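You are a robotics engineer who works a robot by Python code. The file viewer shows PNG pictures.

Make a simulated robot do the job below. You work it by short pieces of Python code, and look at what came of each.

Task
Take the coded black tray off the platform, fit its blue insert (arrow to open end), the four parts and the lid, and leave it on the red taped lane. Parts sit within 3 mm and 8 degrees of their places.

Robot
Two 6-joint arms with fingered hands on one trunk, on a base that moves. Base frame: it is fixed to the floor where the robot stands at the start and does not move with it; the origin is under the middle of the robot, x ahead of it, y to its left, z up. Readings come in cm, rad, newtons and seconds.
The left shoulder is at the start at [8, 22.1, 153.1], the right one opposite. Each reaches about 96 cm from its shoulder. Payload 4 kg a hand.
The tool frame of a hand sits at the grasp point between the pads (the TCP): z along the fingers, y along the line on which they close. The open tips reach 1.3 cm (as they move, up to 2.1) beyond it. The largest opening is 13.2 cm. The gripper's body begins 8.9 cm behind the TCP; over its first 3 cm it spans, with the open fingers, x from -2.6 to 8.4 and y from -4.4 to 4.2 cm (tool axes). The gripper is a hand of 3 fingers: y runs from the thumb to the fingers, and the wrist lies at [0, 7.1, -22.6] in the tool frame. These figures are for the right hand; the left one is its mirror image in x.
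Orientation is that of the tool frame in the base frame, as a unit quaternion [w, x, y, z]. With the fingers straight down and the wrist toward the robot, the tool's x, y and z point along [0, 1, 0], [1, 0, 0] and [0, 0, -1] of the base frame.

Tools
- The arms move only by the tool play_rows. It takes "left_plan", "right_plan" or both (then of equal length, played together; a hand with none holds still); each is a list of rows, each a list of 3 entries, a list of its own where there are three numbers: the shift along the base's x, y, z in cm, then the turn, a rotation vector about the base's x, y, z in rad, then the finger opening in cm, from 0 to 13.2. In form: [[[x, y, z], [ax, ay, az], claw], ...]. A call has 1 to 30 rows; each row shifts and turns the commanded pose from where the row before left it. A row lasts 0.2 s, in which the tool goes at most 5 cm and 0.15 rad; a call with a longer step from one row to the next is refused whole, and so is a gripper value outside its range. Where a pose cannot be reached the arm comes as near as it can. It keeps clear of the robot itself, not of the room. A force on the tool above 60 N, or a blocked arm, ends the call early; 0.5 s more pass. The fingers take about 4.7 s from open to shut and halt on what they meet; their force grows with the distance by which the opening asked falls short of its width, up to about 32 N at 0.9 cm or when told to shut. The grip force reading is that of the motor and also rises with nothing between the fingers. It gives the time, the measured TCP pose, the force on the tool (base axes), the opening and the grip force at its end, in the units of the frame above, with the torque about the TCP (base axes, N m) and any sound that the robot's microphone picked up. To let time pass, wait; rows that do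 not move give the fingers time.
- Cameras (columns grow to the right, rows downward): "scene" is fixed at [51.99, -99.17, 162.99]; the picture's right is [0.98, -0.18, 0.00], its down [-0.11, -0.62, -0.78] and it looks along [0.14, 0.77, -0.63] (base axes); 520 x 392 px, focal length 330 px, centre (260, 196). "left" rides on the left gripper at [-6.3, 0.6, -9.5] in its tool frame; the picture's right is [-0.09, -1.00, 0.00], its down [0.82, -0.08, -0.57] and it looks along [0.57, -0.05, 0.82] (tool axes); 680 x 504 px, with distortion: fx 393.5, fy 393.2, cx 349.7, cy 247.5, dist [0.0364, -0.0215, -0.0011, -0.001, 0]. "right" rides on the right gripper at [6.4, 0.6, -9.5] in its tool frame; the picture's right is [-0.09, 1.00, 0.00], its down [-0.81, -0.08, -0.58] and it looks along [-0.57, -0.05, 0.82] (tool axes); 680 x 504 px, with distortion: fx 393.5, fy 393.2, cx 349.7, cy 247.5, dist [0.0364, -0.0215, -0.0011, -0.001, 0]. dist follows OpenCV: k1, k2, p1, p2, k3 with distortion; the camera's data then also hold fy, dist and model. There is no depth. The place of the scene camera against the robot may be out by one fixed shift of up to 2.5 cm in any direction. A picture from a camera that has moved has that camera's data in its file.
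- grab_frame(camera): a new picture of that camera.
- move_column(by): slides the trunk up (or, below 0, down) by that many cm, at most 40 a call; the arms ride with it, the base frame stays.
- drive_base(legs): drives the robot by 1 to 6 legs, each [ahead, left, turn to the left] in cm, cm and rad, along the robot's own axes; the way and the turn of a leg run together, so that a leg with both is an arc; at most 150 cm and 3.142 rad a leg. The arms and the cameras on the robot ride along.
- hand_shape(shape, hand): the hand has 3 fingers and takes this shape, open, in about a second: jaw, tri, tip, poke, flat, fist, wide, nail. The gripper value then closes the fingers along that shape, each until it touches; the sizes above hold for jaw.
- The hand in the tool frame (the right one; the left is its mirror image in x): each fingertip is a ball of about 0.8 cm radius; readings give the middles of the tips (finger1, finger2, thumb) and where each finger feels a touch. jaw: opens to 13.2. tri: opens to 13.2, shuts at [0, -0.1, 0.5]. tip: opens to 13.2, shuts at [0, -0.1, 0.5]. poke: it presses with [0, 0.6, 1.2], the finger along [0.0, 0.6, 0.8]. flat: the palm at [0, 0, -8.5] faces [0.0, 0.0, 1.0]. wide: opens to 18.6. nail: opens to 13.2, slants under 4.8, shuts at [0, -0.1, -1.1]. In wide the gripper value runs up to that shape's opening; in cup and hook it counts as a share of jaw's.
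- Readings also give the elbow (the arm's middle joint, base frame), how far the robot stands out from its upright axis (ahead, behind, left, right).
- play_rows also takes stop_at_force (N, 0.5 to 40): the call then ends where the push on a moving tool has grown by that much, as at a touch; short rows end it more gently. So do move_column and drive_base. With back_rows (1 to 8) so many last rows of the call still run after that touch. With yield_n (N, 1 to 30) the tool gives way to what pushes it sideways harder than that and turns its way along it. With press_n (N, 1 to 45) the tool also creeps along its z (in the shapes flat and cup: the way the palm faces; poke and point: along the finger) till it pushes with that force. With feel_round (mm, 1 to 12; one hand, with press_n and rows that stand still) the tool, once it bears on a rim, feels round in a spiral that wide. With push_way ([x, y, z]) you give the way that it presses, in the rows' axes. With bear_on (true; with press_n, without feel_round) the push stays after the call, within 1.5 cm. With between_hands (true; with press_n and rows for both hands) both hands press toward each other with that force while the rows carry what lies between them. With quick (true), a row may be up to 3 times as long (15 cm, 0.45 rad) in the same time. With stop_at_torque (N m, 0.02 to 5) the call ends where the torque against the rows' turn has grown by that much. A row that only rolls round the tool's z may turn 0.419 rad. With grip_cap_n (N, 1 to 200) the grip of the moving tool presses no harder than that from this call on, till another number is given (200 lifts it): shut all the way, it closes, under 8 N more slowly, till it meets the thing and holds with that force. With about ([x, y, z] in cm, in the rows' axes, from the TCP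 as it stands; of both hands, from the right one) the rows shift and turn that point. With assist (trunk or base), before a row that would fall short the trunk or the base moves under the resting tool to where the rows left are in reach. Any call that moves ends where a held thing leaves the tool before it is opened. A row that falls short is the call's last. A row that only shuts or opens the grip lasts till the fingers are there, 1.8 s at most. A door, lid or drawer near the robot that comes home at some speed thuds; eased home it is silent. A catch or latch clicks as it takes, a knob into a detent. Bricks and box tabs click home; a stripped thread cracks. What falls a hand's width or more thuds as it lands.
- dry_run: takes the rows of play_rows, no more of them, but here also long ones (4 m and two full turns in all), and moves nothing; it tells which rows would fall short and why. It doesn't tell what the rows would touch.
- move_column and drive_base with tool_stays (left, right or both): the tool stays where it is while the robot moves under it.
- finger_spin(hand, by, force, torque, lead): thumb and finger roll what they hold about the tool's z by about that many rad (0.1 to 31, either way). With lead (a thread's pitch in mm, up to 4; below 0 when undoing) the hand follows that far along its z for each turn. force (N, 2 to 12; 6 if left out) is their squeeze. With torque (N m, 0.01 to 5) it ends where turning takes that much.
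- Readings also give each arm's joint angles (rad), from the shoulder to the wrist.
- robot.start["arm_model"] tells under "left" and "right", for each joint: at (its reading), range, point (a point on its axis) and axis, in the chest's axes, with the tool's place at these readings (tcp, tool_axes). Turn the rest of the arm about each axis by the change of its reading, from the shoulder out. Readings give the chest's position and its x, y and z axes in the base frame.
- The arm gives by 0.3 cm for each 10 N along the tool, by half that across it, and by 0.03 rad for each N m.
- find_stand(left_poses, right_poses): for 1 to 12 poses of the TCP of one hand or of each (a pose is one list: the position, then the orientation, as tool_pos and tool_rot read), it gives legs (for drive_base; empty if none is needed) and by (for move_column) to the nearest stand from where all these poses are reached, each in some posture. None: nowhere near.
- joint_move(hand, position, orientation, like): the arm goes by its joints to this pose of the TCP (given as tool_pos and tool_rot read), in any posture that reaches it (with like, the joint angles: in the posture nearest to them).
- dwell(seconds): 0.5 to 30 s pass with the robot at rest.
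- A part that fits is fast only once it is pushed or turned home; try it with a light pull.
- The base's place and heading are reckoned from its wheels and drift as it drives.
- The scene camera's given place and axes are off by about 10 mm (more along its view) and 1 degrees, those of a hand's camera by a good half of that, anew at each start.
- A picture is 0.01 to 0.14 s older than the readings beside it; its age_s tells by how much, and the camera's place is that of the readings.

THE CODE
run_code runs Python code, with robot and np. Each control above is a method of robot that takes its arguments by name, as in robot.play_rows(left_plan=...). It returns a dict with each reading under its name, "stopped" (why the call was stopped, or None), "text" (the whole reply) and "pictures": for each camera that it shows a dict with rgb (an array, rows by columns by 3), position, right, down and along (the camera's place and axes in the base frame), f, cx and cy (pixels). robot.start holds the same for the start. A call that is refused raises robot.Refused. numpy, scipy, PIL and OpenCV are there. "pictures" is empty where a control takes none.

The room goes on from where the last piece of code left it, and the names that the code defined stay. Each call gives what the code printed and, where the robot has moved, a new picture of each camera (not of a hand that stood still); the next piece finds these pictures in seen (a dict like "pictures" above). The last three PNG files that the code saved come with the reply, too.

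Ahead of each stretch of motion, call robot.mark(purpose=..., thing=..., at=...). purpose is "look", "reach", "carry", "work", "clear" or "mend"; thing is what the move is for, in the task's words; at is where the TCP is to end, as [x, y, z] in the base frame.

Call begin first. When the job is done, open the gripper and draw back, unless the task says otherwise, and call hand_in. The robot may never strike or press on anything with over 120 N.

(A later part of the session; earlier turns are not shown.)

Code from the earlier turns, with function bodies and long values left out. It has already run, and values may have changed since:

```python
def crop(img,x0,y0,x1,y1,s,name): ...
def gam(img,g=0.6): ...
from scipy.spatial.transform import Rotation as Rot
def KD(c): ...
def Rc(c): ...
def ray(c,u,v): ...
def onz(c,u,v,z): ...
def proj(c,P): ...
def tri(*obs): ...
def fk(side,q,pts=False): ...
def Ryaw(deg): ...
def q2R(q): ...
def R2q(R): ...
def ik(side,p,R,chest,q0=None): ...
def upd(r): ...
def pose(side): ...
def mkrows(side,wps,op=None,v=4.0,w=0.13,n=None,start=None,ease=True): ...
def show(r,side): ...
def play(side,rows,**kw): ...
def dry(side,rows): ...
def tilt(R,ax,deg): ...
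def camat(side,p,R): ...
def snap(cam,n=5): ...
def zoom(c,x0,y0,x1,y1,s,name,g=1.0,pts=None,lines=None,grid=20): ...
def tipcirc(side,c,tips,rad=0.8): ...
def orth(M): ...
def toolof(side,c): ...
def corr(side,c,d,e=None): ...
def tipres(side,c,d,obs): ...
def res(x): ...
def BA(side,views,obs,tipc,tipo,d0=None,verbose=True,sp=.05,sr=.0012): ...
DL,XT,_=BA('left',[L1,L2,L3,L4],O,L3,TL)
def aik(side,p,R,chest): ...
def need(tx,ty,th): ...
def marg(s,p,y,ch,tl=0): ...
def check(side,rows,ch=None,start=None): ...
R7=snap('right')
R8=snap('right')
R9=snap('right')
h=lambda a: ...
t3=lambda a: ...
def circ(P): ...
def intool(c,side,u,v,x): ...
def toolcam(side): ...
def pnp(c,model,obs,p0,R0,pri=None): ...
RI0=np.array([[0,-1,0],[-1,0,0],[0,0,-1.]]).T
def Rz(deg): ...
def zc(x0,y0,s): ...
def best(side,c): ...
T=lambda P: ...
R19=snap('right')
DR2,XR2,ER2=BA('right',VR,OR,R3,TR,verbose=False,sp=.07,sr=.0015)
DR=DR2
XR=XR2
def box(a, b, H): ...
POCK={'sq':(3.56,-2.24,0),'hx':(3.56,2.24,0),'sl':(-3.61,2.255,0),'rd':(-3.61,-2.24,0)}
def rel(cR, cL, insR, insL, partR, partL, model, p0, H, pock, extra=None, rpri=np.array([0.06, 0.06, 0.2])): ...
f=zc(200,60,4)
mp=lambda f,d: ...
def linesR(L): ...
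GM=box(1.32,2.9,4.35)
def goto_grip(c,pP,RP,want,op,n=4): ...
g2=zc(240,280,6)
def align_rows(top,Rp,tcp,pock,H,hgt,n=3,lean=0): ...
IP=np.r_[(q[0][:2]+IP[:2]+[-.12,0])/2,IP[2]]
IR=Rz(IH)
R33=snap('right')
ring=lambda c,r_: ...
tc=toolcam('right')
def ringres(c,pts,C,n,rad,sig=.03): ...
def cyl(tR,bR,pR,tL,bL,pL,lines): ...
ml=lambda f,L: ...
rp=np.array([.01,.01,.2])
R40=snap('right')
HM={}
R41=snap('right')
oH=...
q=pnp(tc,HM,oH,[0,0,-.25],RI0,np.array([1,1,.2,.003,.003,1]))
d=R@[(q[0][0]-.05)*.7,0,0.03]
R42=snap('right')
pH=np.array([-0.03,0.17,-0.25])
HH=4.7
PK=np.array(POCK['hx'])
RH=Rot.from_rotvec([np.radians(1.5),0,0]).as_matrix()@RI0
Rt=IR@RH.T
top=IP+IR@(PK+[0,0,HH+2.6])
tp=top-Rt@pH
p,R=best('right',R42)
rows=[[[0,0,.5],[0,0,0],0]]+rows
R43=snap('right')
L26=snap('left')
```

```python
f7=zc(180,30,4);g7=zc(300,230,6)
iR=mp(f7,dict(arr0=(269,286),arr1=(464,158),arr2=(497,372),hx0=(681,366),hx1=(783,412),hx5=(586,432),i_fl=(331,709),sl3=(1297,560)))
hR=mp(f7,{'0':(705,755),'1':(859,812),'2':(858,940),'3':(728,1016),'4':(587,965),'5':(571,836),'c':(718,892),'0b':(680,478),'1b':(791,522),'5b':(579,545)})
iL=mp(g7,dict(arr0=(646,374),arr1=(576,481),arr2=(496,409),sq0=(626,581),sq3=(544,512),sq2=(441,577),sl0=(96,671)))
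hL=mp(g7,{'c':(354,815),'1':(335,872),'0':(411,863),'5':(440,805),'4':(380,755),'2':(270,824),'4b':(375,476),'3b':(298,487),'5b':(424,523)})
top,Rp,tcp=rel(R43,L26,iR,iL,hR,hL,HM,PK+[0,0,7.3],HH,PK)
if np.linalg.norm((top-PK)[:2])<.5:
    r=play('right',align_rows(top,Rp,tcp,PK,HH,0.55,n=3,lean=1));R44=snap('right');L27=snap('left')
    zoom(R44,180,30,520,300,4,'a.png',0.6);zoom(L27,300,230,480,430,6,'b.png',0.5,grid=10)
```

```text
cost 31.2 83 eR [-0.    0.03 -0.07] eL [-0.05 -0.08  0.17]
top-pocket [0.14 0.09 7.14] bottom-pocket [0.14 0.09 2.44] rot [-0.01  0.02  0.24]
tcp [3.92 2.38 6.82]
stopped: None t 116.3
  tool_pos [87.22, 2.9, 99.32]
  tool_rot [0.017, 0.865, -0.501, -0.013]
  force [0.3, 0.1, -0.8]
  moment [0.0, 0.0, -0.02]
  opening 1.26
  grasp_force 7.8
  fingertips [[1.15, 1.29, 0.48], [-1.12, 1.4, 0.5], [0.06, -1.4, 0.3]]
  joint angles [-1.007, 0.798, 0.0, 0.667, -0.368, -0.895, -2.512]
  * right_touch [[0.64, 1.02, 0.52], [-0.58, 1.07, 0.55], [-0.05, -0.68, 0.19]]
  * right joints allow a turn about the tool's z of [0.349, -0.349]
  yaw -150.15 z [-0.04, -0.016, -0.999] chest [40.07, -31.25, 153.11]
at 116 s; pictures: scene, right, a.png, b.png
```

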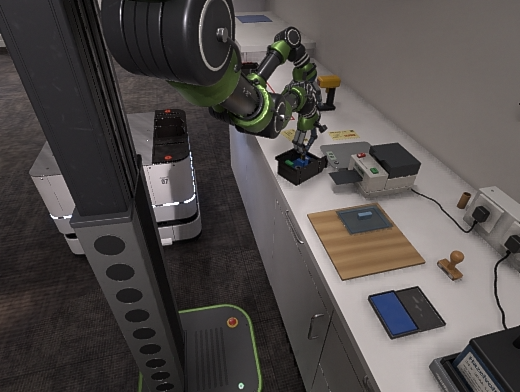

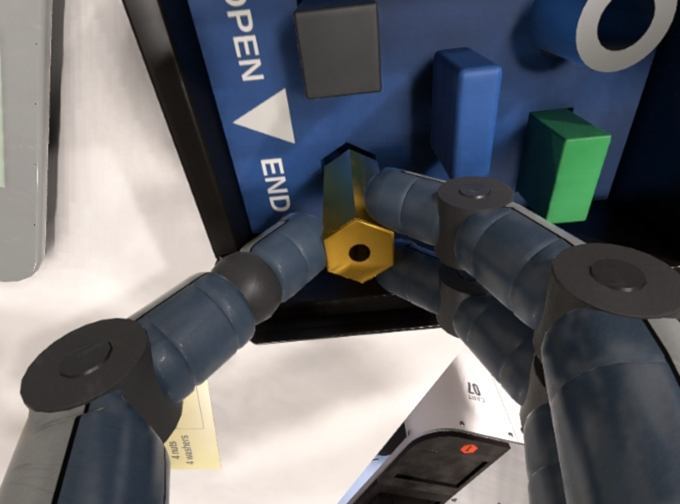

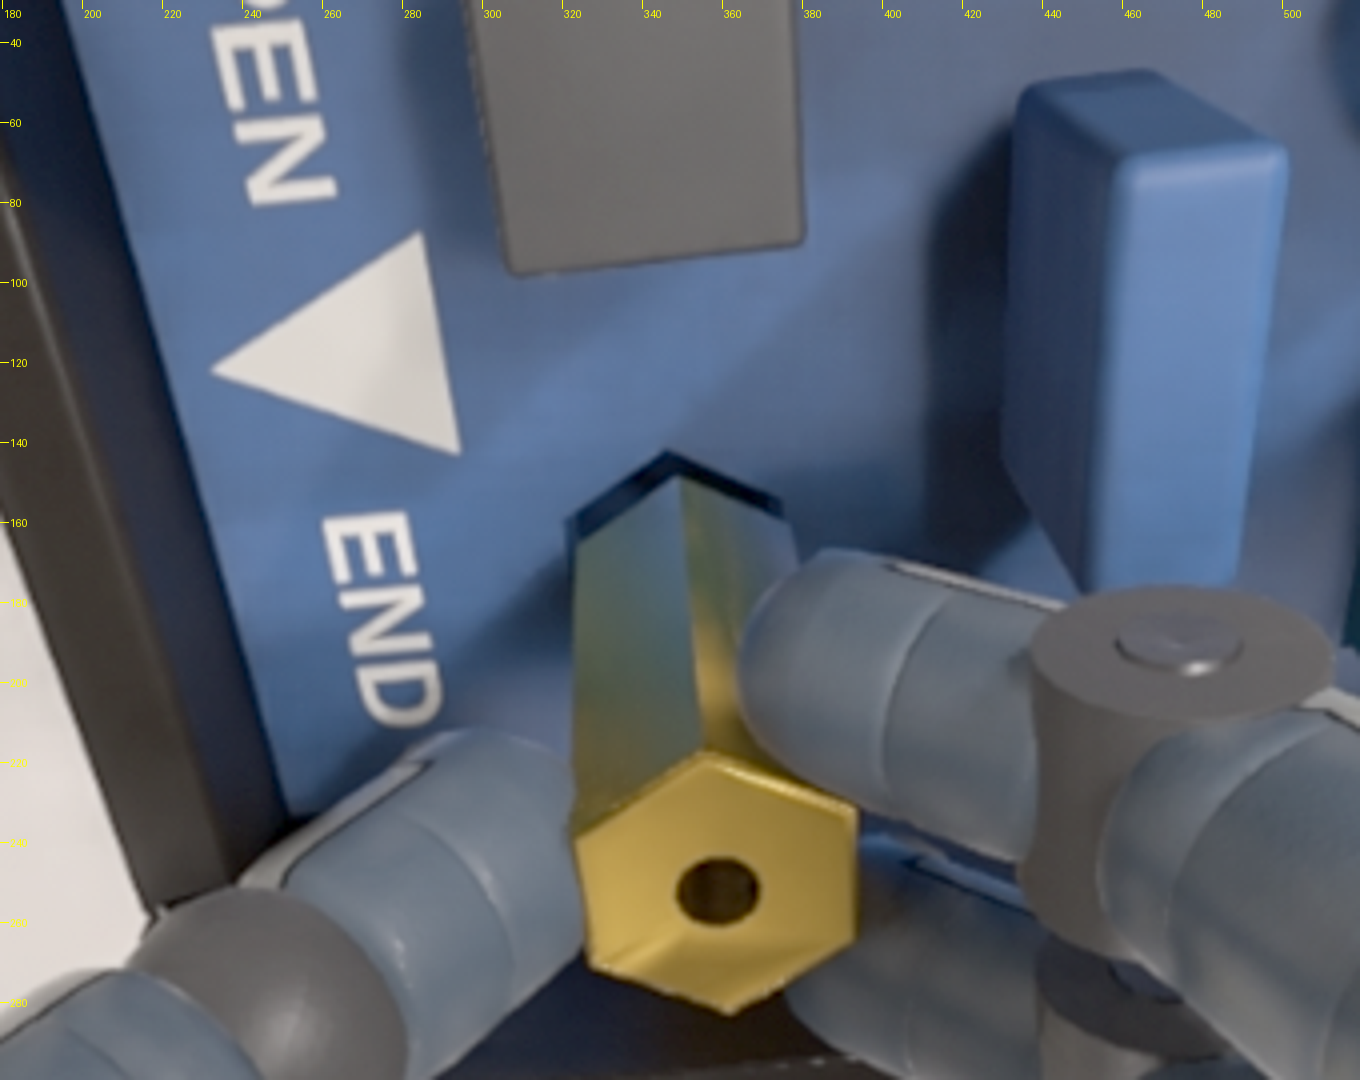

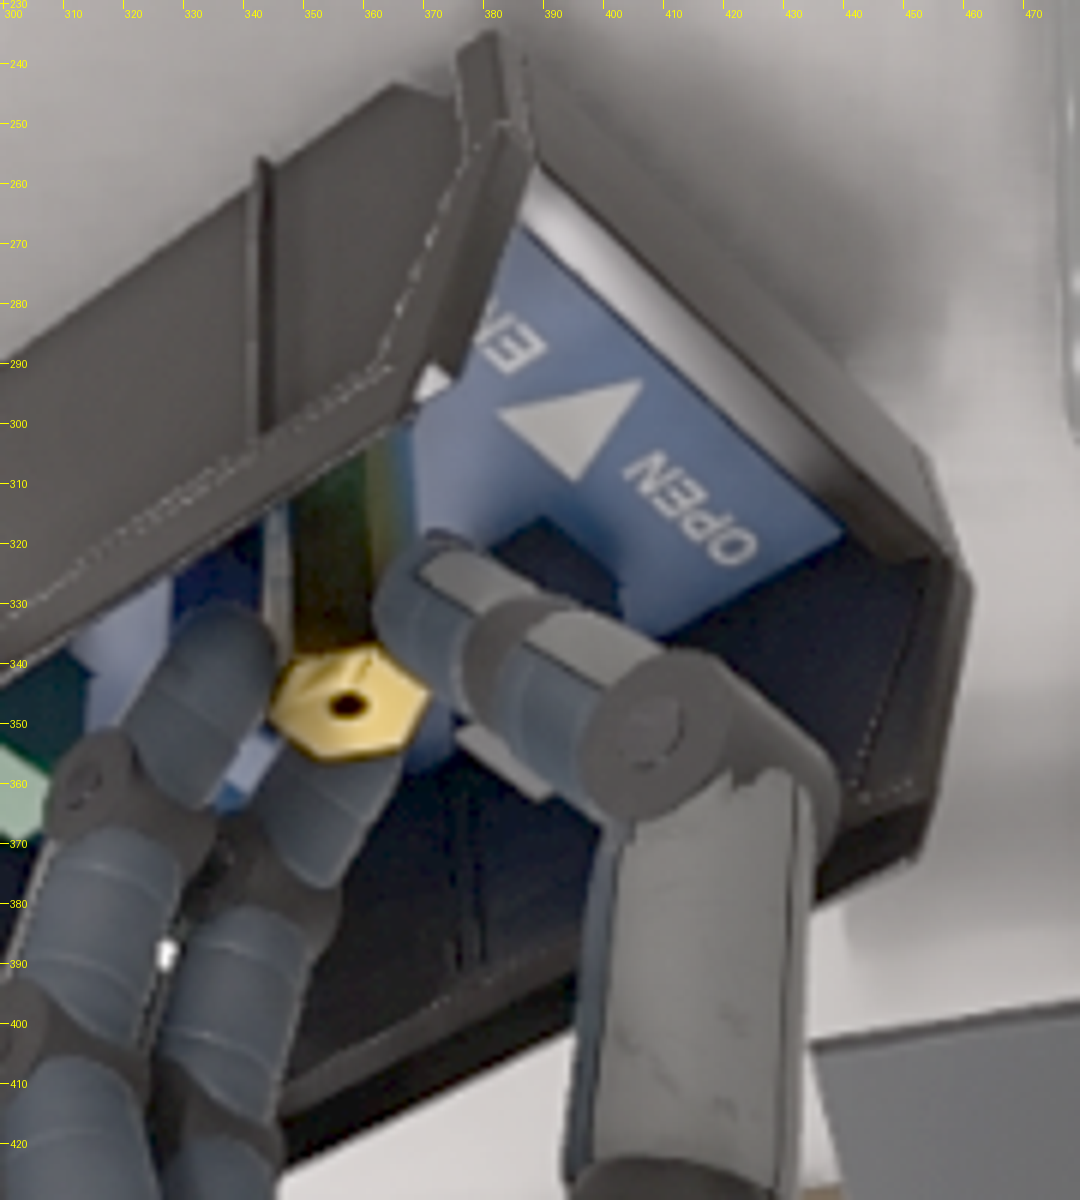

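```python
iR=mp(f7,dict(arr0=(208,371),arr1=(422,228),arr2=(463,458),hx0=(669,450),hx1=(779,500),hx5=(563,520)))
hR=mp(f7,{'0':(705,754),'1':(859,811),'2':(858,940),'3':(729,1016),'4':(588,965),'5':(571,835),'c':(718,892),'0b':(680,475),'1b':(791,521),'5b':(579,543)})
iL=mp(g7,dict(arr0=(646,377),arr1=(576,484),arr2=(496,412),sq3=(544,515),sl0=(96,674)))
hL=mp(g7,{'c':(348,705),'1':(329,761),'0':(403,752),'5':(432,695),'4':(372,644),'2':(267,712)})
top,Rp,tcp=rel(R44,L27,iR,iL,hR,hL,HM,PK+[0,0,5.3],HH,PK,rpri=np.array([.015,.06,.2]))
ax=Rp[:,2];foot=top-HH*ax;hit=foot-ax*(foot[2]+0.3)/ax[2]-PK;print('axis at 3 mm depth',hit)
d=IR@[-hit[0],-hit[1],0];L=foot[2]+1.45
if np.linalg.norm(d)<0.25:
    rows=[[(d-IR@ax*0.05).tolist(),[0,0,0],0]]+[[(-IR@ax*(L-.05)/10).tolist(),[0,0,0],0]]*10
    r=play('right',rows,stop_at_force=2.5);R45=snap('right');L28=snap('left')
    zoom(R45,180,30,520,300,4,'a.png',0.6)
```

```text
cost 27.7 69 eR [0.11 0.15 0.02] eL [-0.05 -0.09  0.27]
top-pocket [-0.02 -0.07  5.23] bottom-pocket [-0.06 -0.06  0.53] rot [ 0.05  0.48 -0.06]
tcp [3.71 2.21 4.91]
axis at 3 mm depth [-0.07 -0.06 -0.3 ]
stopped: None t 118.9
  tool_pos [87.18, 3.11, 97.33]
  tool_rot [0.019, 0.866, -0.5, -0.012]
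  force [-0.4, 0.0, -0.9]
  moment [0.04, 0.03, -0.04]
  opening 1.06
  grasp_force 8.5
  fingertips [[1.17, 1.27, 0.6], [-1.18, 1.31, 0.46], [-0.02, -1.56, 0.41]]
  joint angles [-1.009, 0.846, 0.0, 0.518, -0.4, -0.806, -2.463]
  * right_touch [[0.64, 0.87, 0.5], [-0.62, 1.03, 0.54], [-0.03, -0.82, 0.44]]
  * right joints allow a turn about the tool's z of [0.175, -0.349]
  yaw -150.00 z [-0.04, -0.021, -0.999] chest [40.07, -31.24, 153.11]
at 119 s; pictures: scene, right, a.png
```

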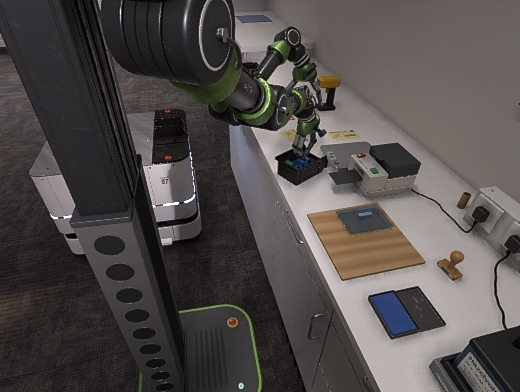

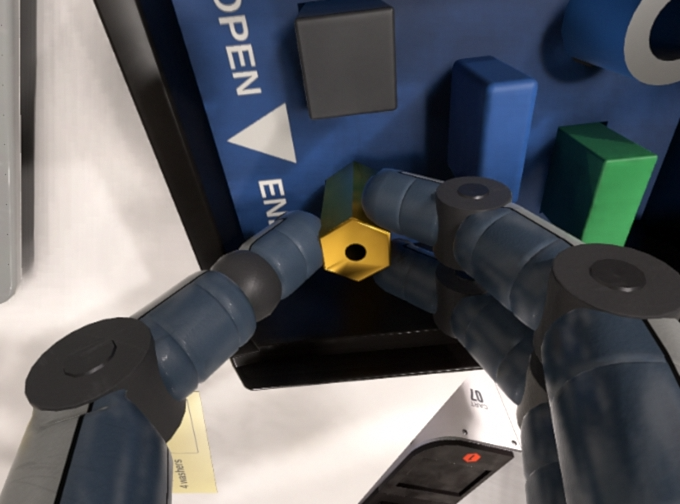

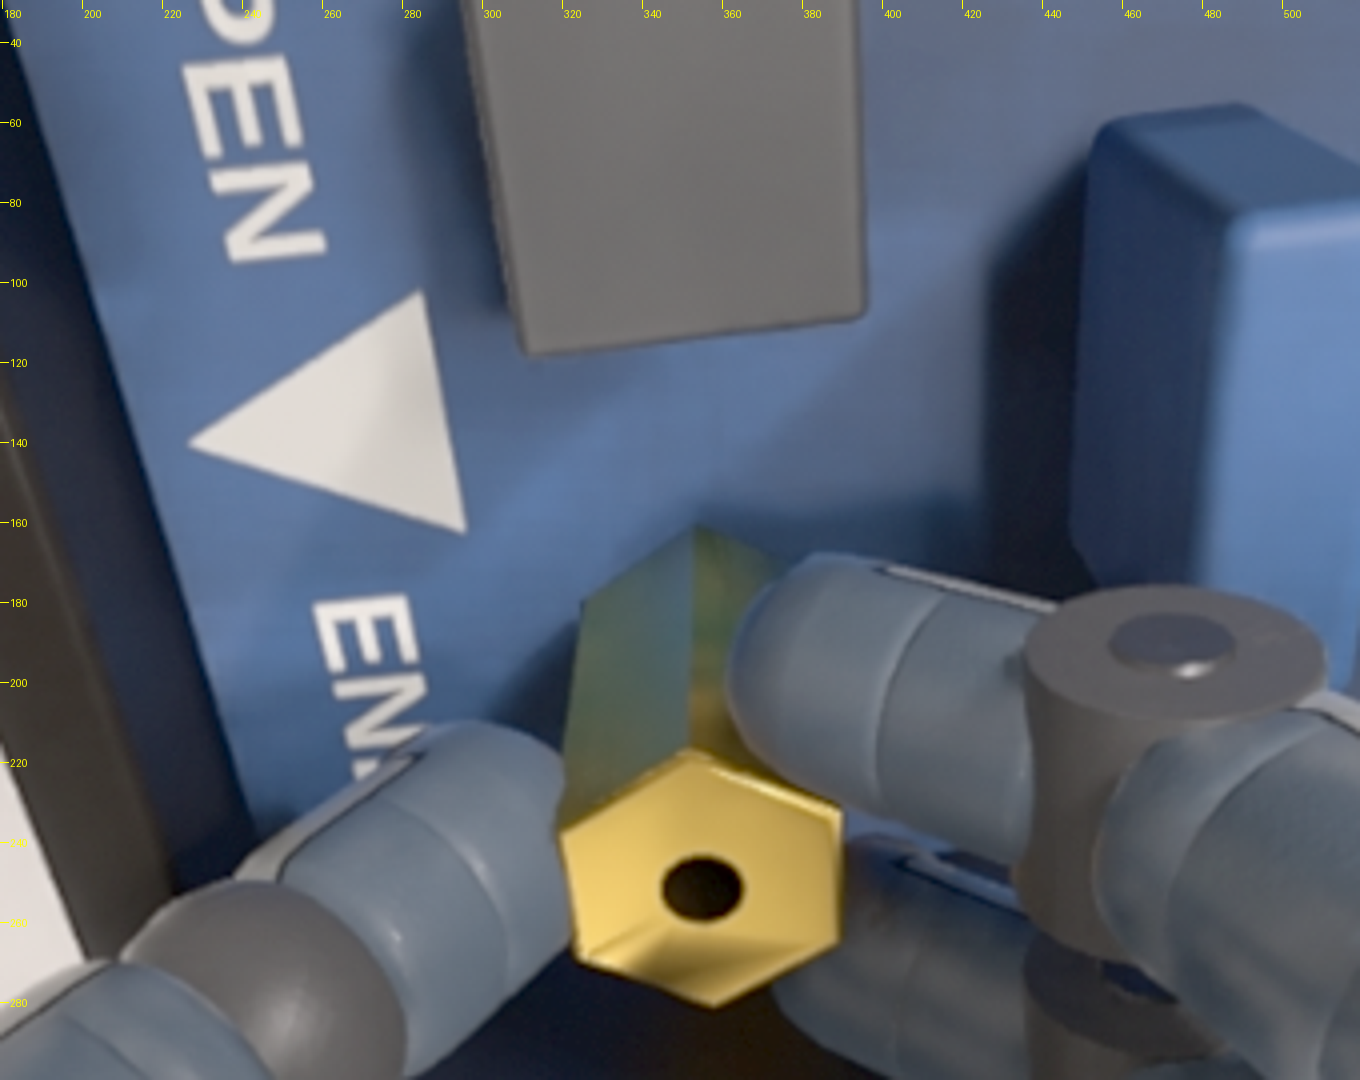

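```python
robot.mark(purpose='clear',thing='brass hexagon part',at=[84,-49,108])
w=(IR@[0,-np.radians(2.5)/2,0]).tolist()
r=play('right',[[[0,0,0.08],[0,0,0],2.2],[[0,0,0.12],[0,0,0],2.2],[[0,0,0.3],[0,0,0],2.2],[[0,0,0.9],[0,0,0],2.2],[[0,-0.4,1.9],w,3.0],[[-0.5,-1.8,2.2],w,3.0]])
R46=snap('right');L29=snap('left')
zoom(R46,180,0,560,270,3.6,'a.png',0.6);zoom(L29,240,280,420,480,6,'b.png',0.5,grid=10)
```

```text
stopped: None t 121.2
  tool_pos [86.66, 0.84, 102.65]
  tool_rot [0.0, 0.866, -0.5, 0.0]
  force [-0.3, -0.1, -0.2]
  moment [-0.01, 0.01, 0.02]
  opening 2.97
  grasp_force 0.2
  fingertips [[1.21, 2.28, 0.61], [-1.17, 2.31, 0.52], [0.01, -2.4, 0.37]]
  joint angles [-1.004, 0.654, 0.0, 1.016, -0.347, -1.054, -2.587]
  * right joints allow a turn about the tool's z of [1.047, -0.175]
  yaw -150.00 z [0.0, -0.0, -1.0] chest [40.01, -31.33, 153.22]
at 121 s; pictures: scene, right, a.png, b.png
```

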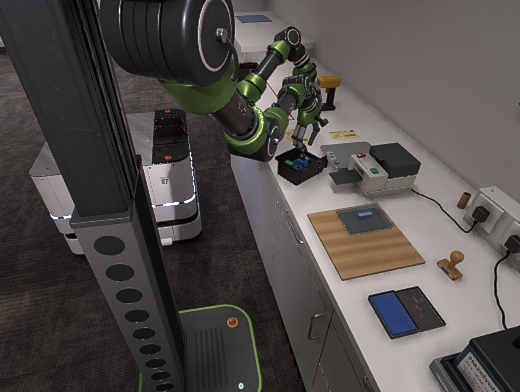

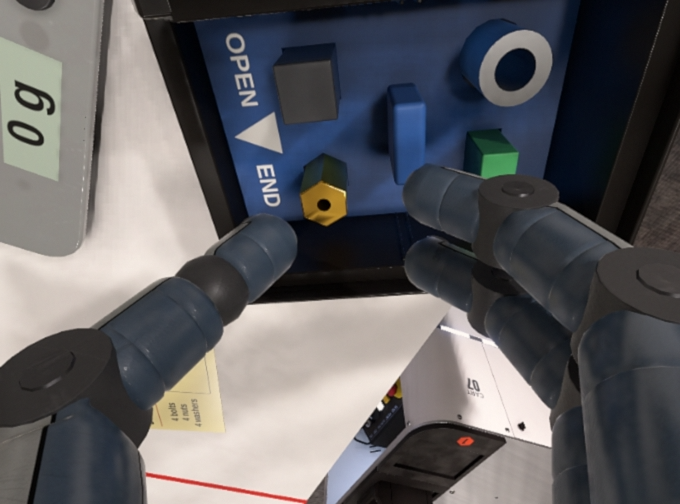

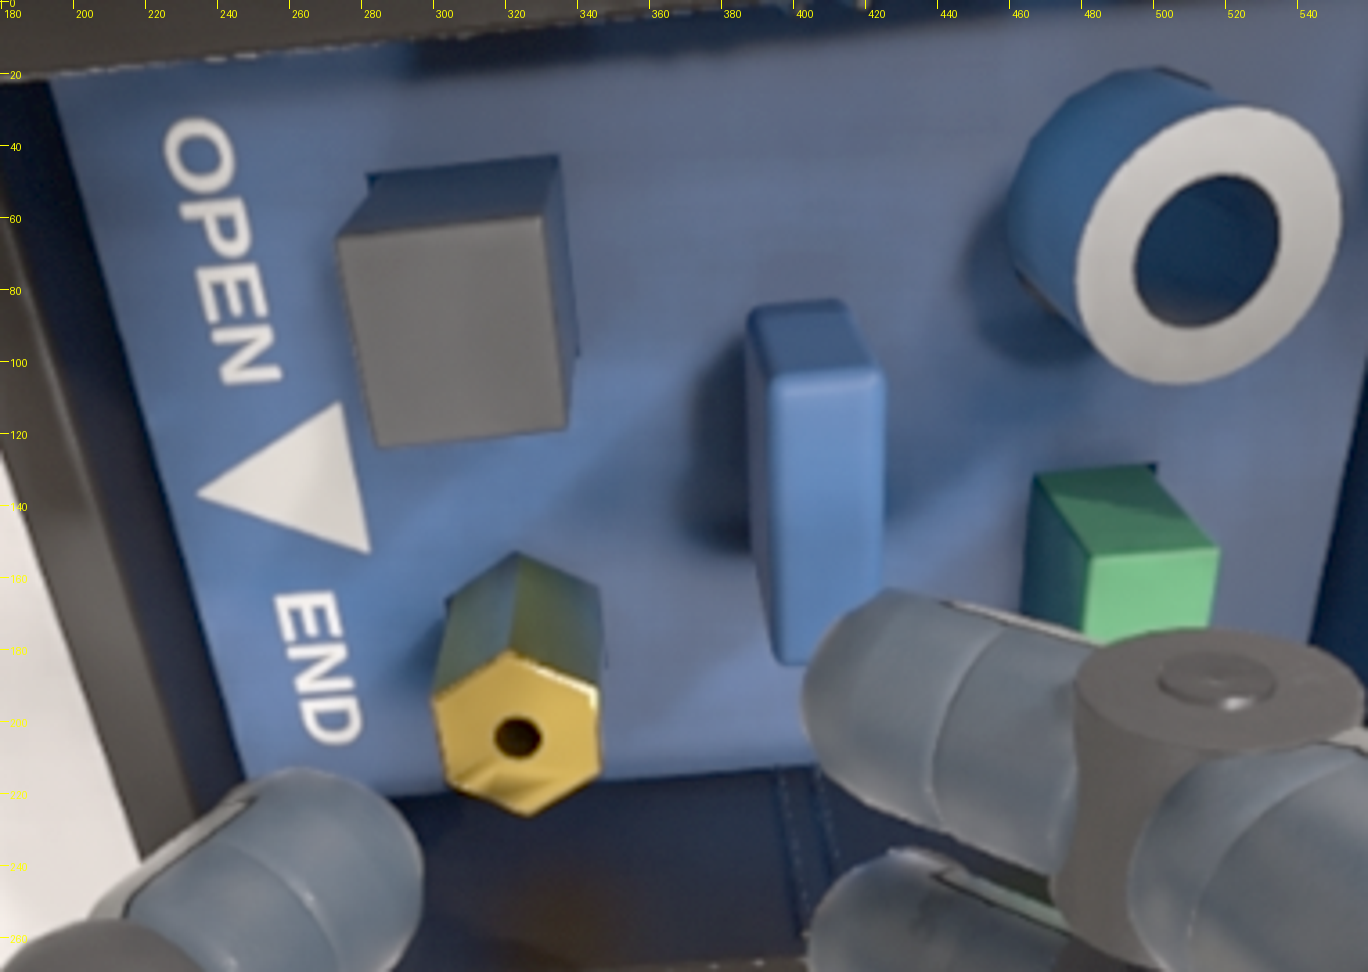

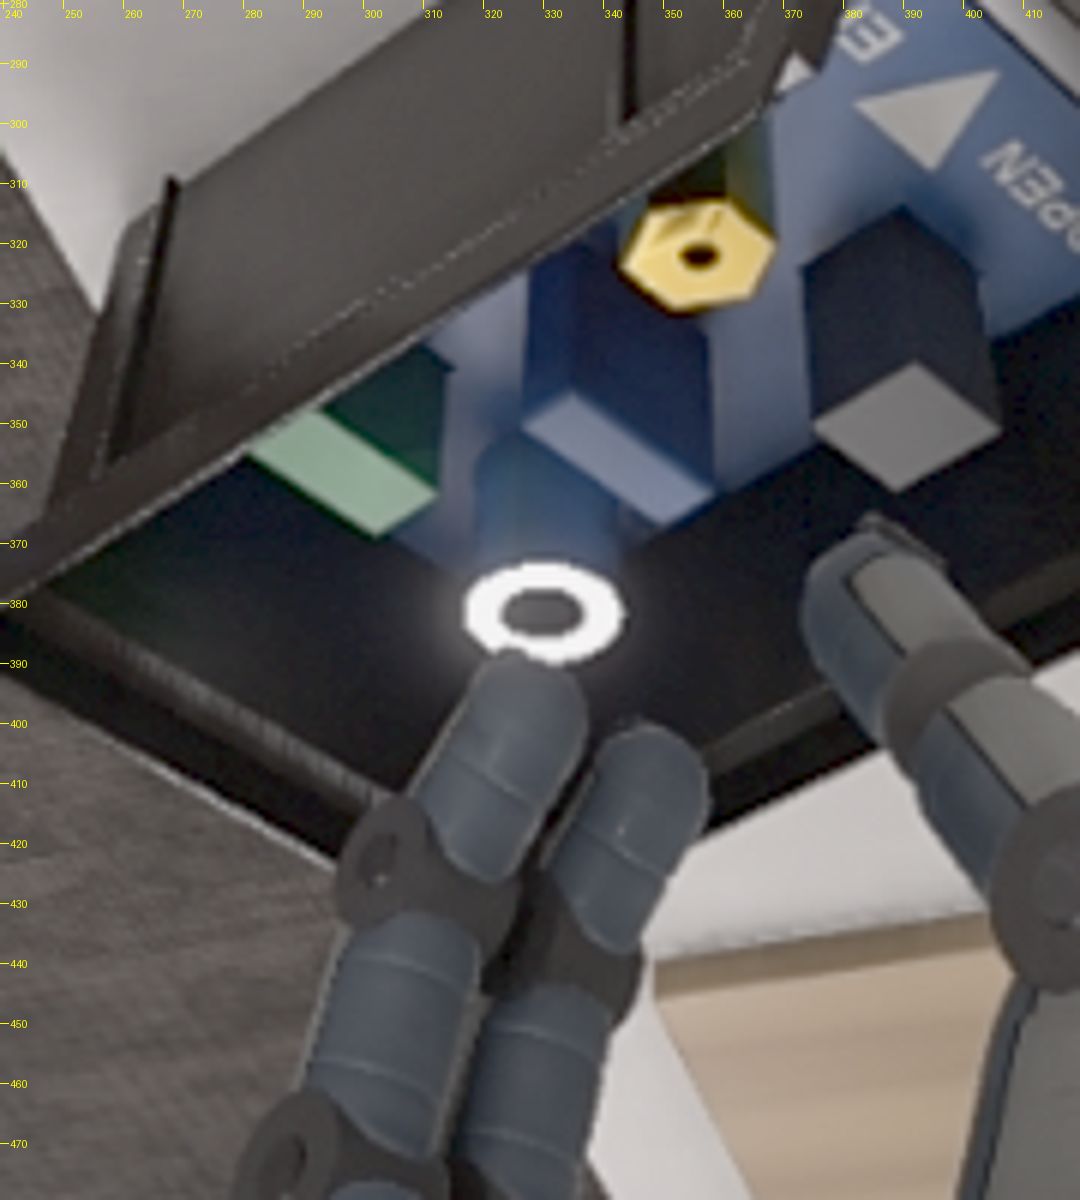

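```python
f8=zc(180,0,3.6)
iR=mp(f8,dict(arr0=(194,493),arr1=(341,400),arr2=(372,556),sq0=(366,174),sq1=(559,154),sq2=(581,356),hx0=(518,551),hx1=(599,587),hx5=(445,598),sl0=(1034,472),sl1=(1159,463)))
iL=mp(g2,dict(arr0=(1002,69),arr1=(932,175),arr2=(852,104),sq0=(983,273),sq3=(901,205),sq2=(798,270),sl0=(454,368)))
rel(R46,L29,iR,iL,mp(f8,{'c':(518,738),'0':(511,650),'1':(600,689),'2':(604,773),'3':(528,818),'4':(446,783),'5':(430,700)}),mp(g2,{'c':(700,256),'1':(680,312),'0':(752,301),'5':(779,246),'4':(723,196),'2':(620,264)}),HM,PK+[0,0,2.7],HH,PK,None,rp)
rel(R46,L29,iR,iL,mp(f8,{'0':(1089,556),'1':(1220,546)}),mp(g2,{'0':(439,494),'1':(376,539)}),GM,np.array(POCK['sl'])+[0,0,2.4],4.35,POCK['sl'],None,rp)
zoom(R9,220,225,510,400,4.5,'a.png',0.8);zoom(R40,260,315,540,490,4.8,'b.png',0.8);zoom(R33,0,235,300,400,4.5,'c.png',0.8)
```

```text
cost 29.6 77 eR [ 0.05  0.08 -0.09] eL [ 0.03 -0.07  0.1 ]
top-pocket [-0.02 -0.01  2.79] bottom-pocket [-0.02  0.   -1.91] rot [ 0.18  0.07 -1.32]
tcp [2.22 0.55 8.39]
cost 17.2 59 eR [ 0.03  0.04 -0.07] eL [-0.04  0.   -0.02]
top-pocket [ 0.06 -0.03  2.5 ] bottom-pocket [ 0.03 -0.03 -1.85] rot [-0.    0.28  0.04]
tcp [2.19 0.52 8.41]
at 121 s; pictures: a.png, b.png, c.png
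```

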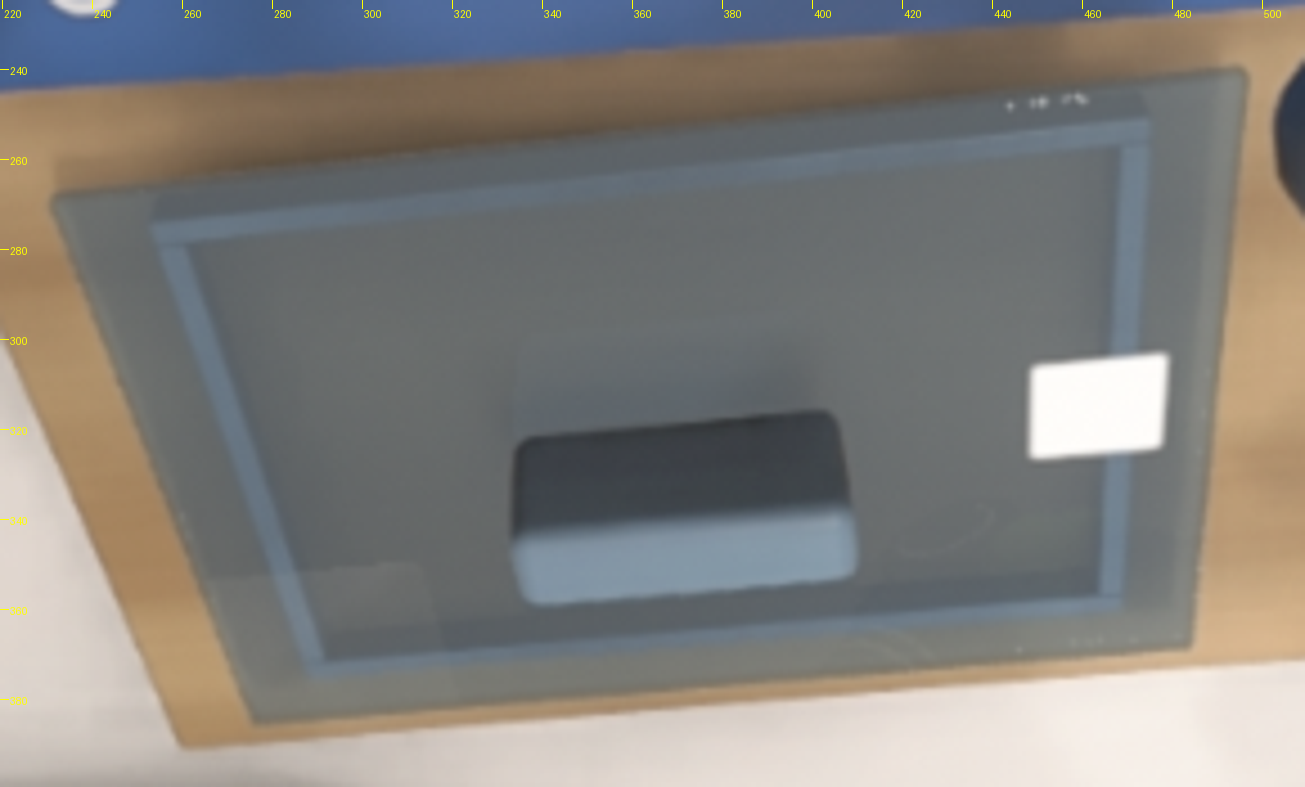

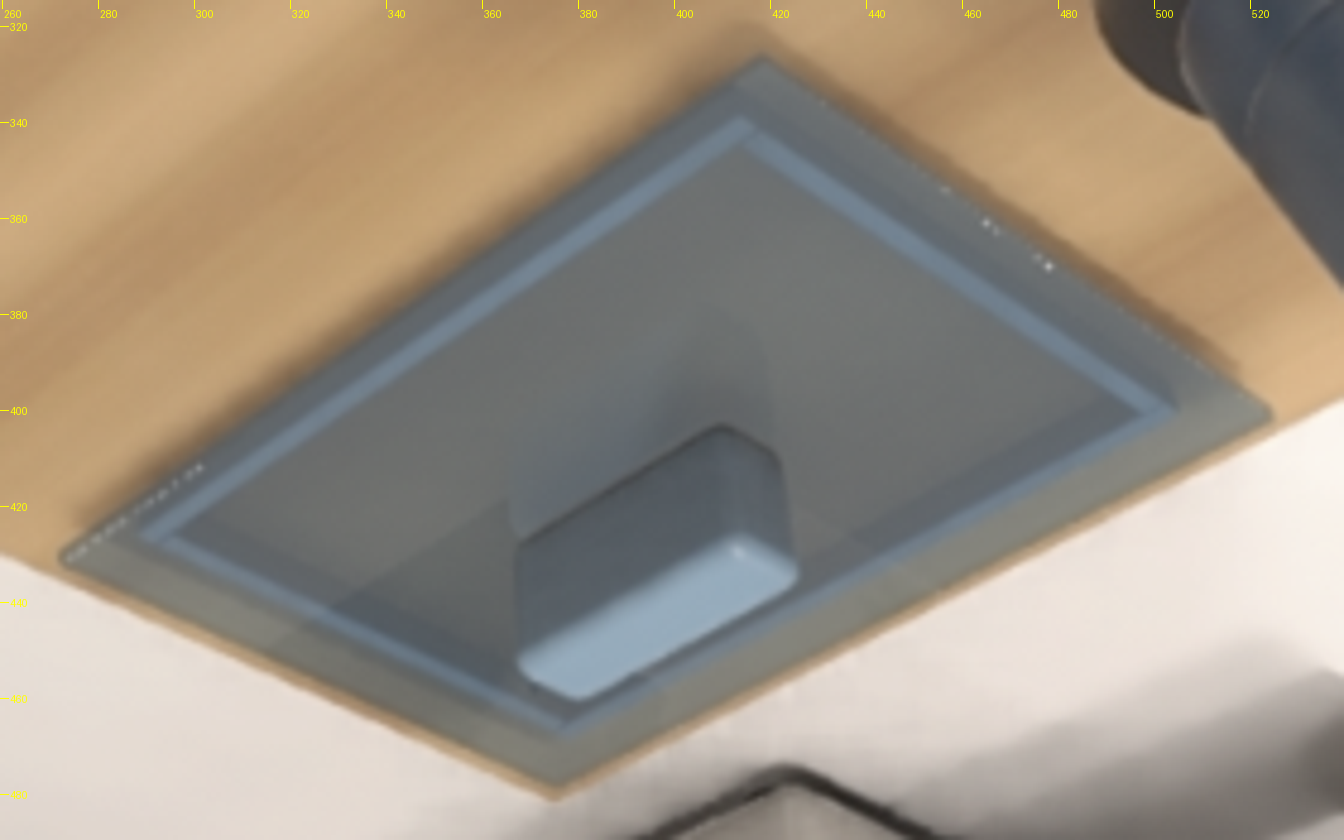

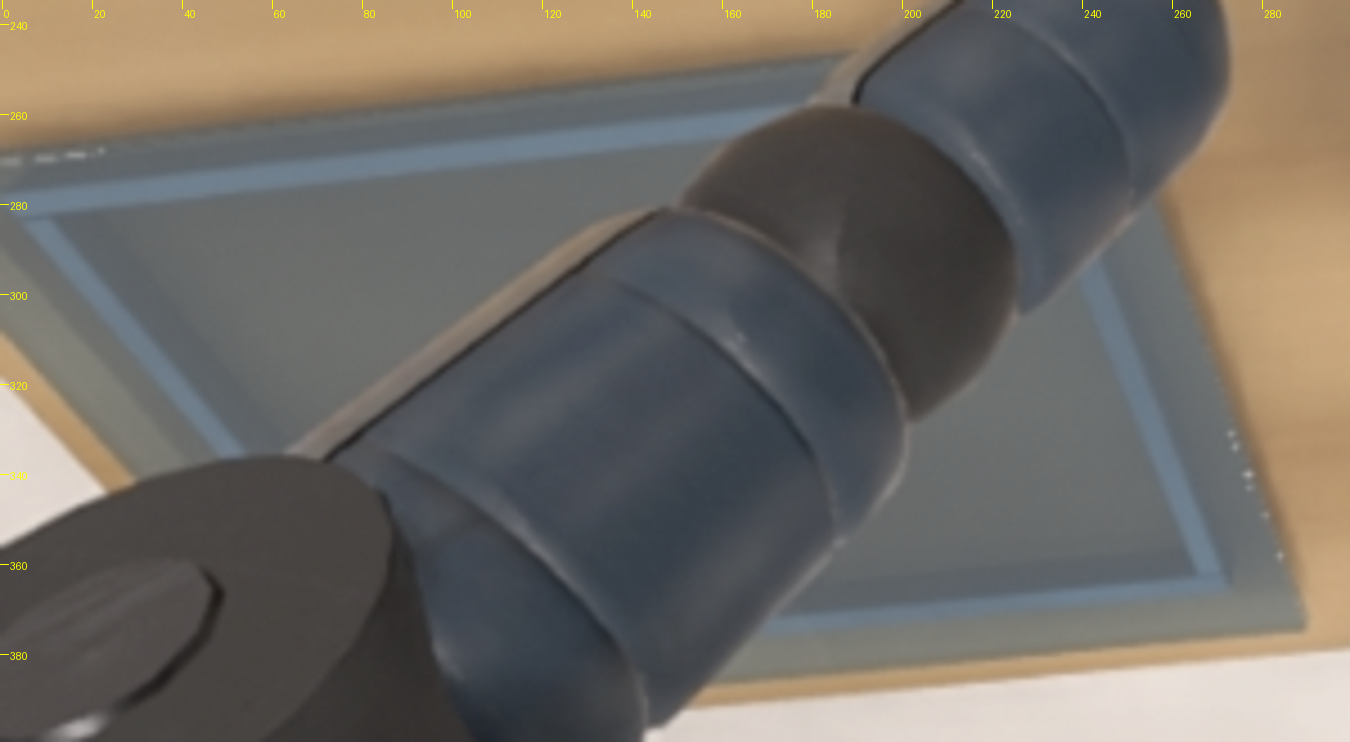

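```python
fa=zc(220,225,4.5);fb=zc(260,315,4.8);f9=zc(90,30,3)
c9=corr('right',R9,DR,ER2[2]);c19=corr('right',R19,DR,ER2[3]);c7=corr('right',R7,DR,ER2[0]);c8=corr('right',R8,DR,ER2[1])
LC=np.array([XR[k] for k in ('l_br','l_bl','l_fl','l_fr')]);LP=LC.mean(0);LH=np.degrees(np.arctan2(*(LC[3]-LC[0]+LC[2]-LC[1])[1::-1]));print(LP,LH)
TLd=lambda P:Rz(LH).T@(P-LP)
print('outer',[TLd(x) for x in LC])
print('lip',[TLd(onz(c9,*fa(a),93.28)) for a in ((1150,117),(1122,608),(309,677),(151,227))])
print('lip tri',TLd(tri((c9,*fa((1150,117))),(c19,*f9((191,520))))[0]),TLd(tri((c9,*fa((1122,608))),(c19,*f9((732,689))))[0]),TLd(tri((c9,*fa((309,677))),(c19,*f9((546,1088))))[0]))
print('handle base',[TLd(onz(c9,*fa(a),93.5)) for a in ((514,439),(836,408))])
print('handle top',[TLd(tri((c9,*fa(a)),(c19,*f9(b)))[0]) for a,b in (((522,608),(384,1027)),((860,577),(432,874)),((510,537),(310,1012)))])
wr=[([86,-22,106],Ryaw(190)),([83,-50,108],Ryaw(165))]
rr=mkrows('right',wr,op=9,v=4.2);check('right',rr)
wl=[([90,-8,108],Ryaw(125)),([95.5,-28,103],Ryaw(97)),([LP[0],LP[1],99.5],Ryaw(LH+90))]
rl=mkrows('left',wl,op=4.5,v=4.2);check('left',rl)
```

```text
[ 96.74 -30.43  93.42] 3.4959190862560234
outer [array([-7.12, -5.17, -0.07]), array([-7.1 ,  5.17,  0.06]), array([7.12, 5.21, 0.02]), array([ 7.1 , -5.21, -0.01])]
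lip [array([-6.06, -4.57, -0.14]), array([-6.1 ,  4.41, -0.14]), array([ 6.1 ,  4.39, -0.14]), array([ 6.1 , -4.51, -0.14])]
lip tri [-6.1  -4.49 -0.27] [-6.11  4.49 -0.2 ] [ 6.11  4.43 -0.17]
handle base [array([ 2.19, -0.47,  0.08]), array([-2.12, -0.47,  0.08])]
handle top [array([2.19, 0.63, 1.98]), array([-2.15,  0.63,  1.97]), array([ 2.14, -0.73,  2.02])]
right 14 [0.4  0.4  0.4  0.4  0.39 0.39 0.38 0.37 0.36 0.34 0.32 0.29 0.25 0.23]
left 14 [0.34 0.31 0.29 0.28 0.27 0.27 0.27 0.29 0.31 0.34 0.37 0.41 0.46 0.51]
at 121 s; pictures: none, as the robot has not moved
```

```python
robot.mark(purpose='clear',thing='brass hexagon part',at=[83,-50,108])
r=play('right',rr);R47=snap('right')
robot.mark(purpose='reach',thing='lid',at=[LP[0],LP[1],95.2])
rl=mkrows('left',[([89.5,1.5,108.5],Ryaw(136))],op=11,v=4.2);check('left',rl)
r=play('left',rl);L30=snap('left')
rl=mkrows('left',[([92,-18,106],Ryaw(110)),([96,-28.5,102],Ryaw(96)),([LP[0],LP[1],99.3],Ryaw(LH+90))],op=4.5,v=4.2);check('left',rl)
r=play('left',rl);L31=snap('left');R48=snap('right');print(toolof('left',L31)[0])
zoom(L30,140,0,560,330,3.2,'a.png',0.5);zoom(L31,140,0,560,330,3.2,'b.png',0.7,pts=proj(corr('left',L31,DL),LC));zoom(R48,0,0,680,504,2,'c.png',0.7)
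```

```text
stopped: None t 124.6
  tool_pos [82.99, -50.09, 108.16]
  tool_rot [0.002, -0.608, 0.794, 0.0]
  force [1.0, 0.8, -0.1]
  moment [0.0, 0.0, 0.04]
  opening 9.07
  grasp_force 0.1
  fingertips [[1.32, 5.29, 0.48], [-1.21, 5.32, 0.51], [0.08, -5.34, 0.39]]
  joint angles [-0.19, -0.154, 0.0, 2.3, -0.281, -1.501, -2.766]
  * right joints allow a turn about the tool's z of [0.873, -0.175]
  yaw 164.89 z [0.003, 0.002, -1.0] chest [39.97, -31.46, 153.11]
left 6 [0.34 0.31 0.29 0.27 0.26 0.25]
stopped: None t 127.2
  tool_pos [89.44, 1.55, 108.56]
  tool_rot [0.002, -0.391, 0.92, -0.002]
  force [0.3, 0.6, 1.1]
  moment [-0.03, -0.03, -0.02]
  opening 10.87
  grasp_force 0.2
  fingertips [[-1.27, 6.31, 0.51], [1.24, 6.26, 0.53], [0.0, -6.35, 0.35]]
  joint angles [0.424, 0.124, 0.0, 2.002, 0.66, -1.763, 2.206]
  * left joints allow a turn about the tool's z of [0.349, -0.873]
  yaw 136.05 z [0.005, -0.002, -1.0] chest [40.04, -31.51, 153.05]
left 10 [0.25 0.25 0.27 0.29 0.31 0.33 0.37 0.41 0.46 0.5 ]
stopped: None t 130.4
  tool_pos [96.67, -30.59, 99.44]
  tool_rot [-0.002, -0.031, 1.0, 0.0]
  force [1.0, 0.6, 0.0]
  moment [0.0, 0.01, 0.0]
  opening 4.44
  grasp_force 0.0
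  fingertips [[-1.2, 3.05, 0.49], [1.16, 3.16, 0.44], [-0.07, -3.22, 0.41]]
  joint angles [-0.274, 0.335, 0.0, 1.44, 0.653, -1.515, 1.963]
  * left joints allow a turn about the tool's z of [0.873, -0.873]
  yaw 93.55 z [-0.004, -0.0, -1.0] chest [40.02, -31.63, 153.14]
[ 96.61 -30.5   99.42]
at 130 s; pictures: scene, right, left, a.png, b.png, c.png
```

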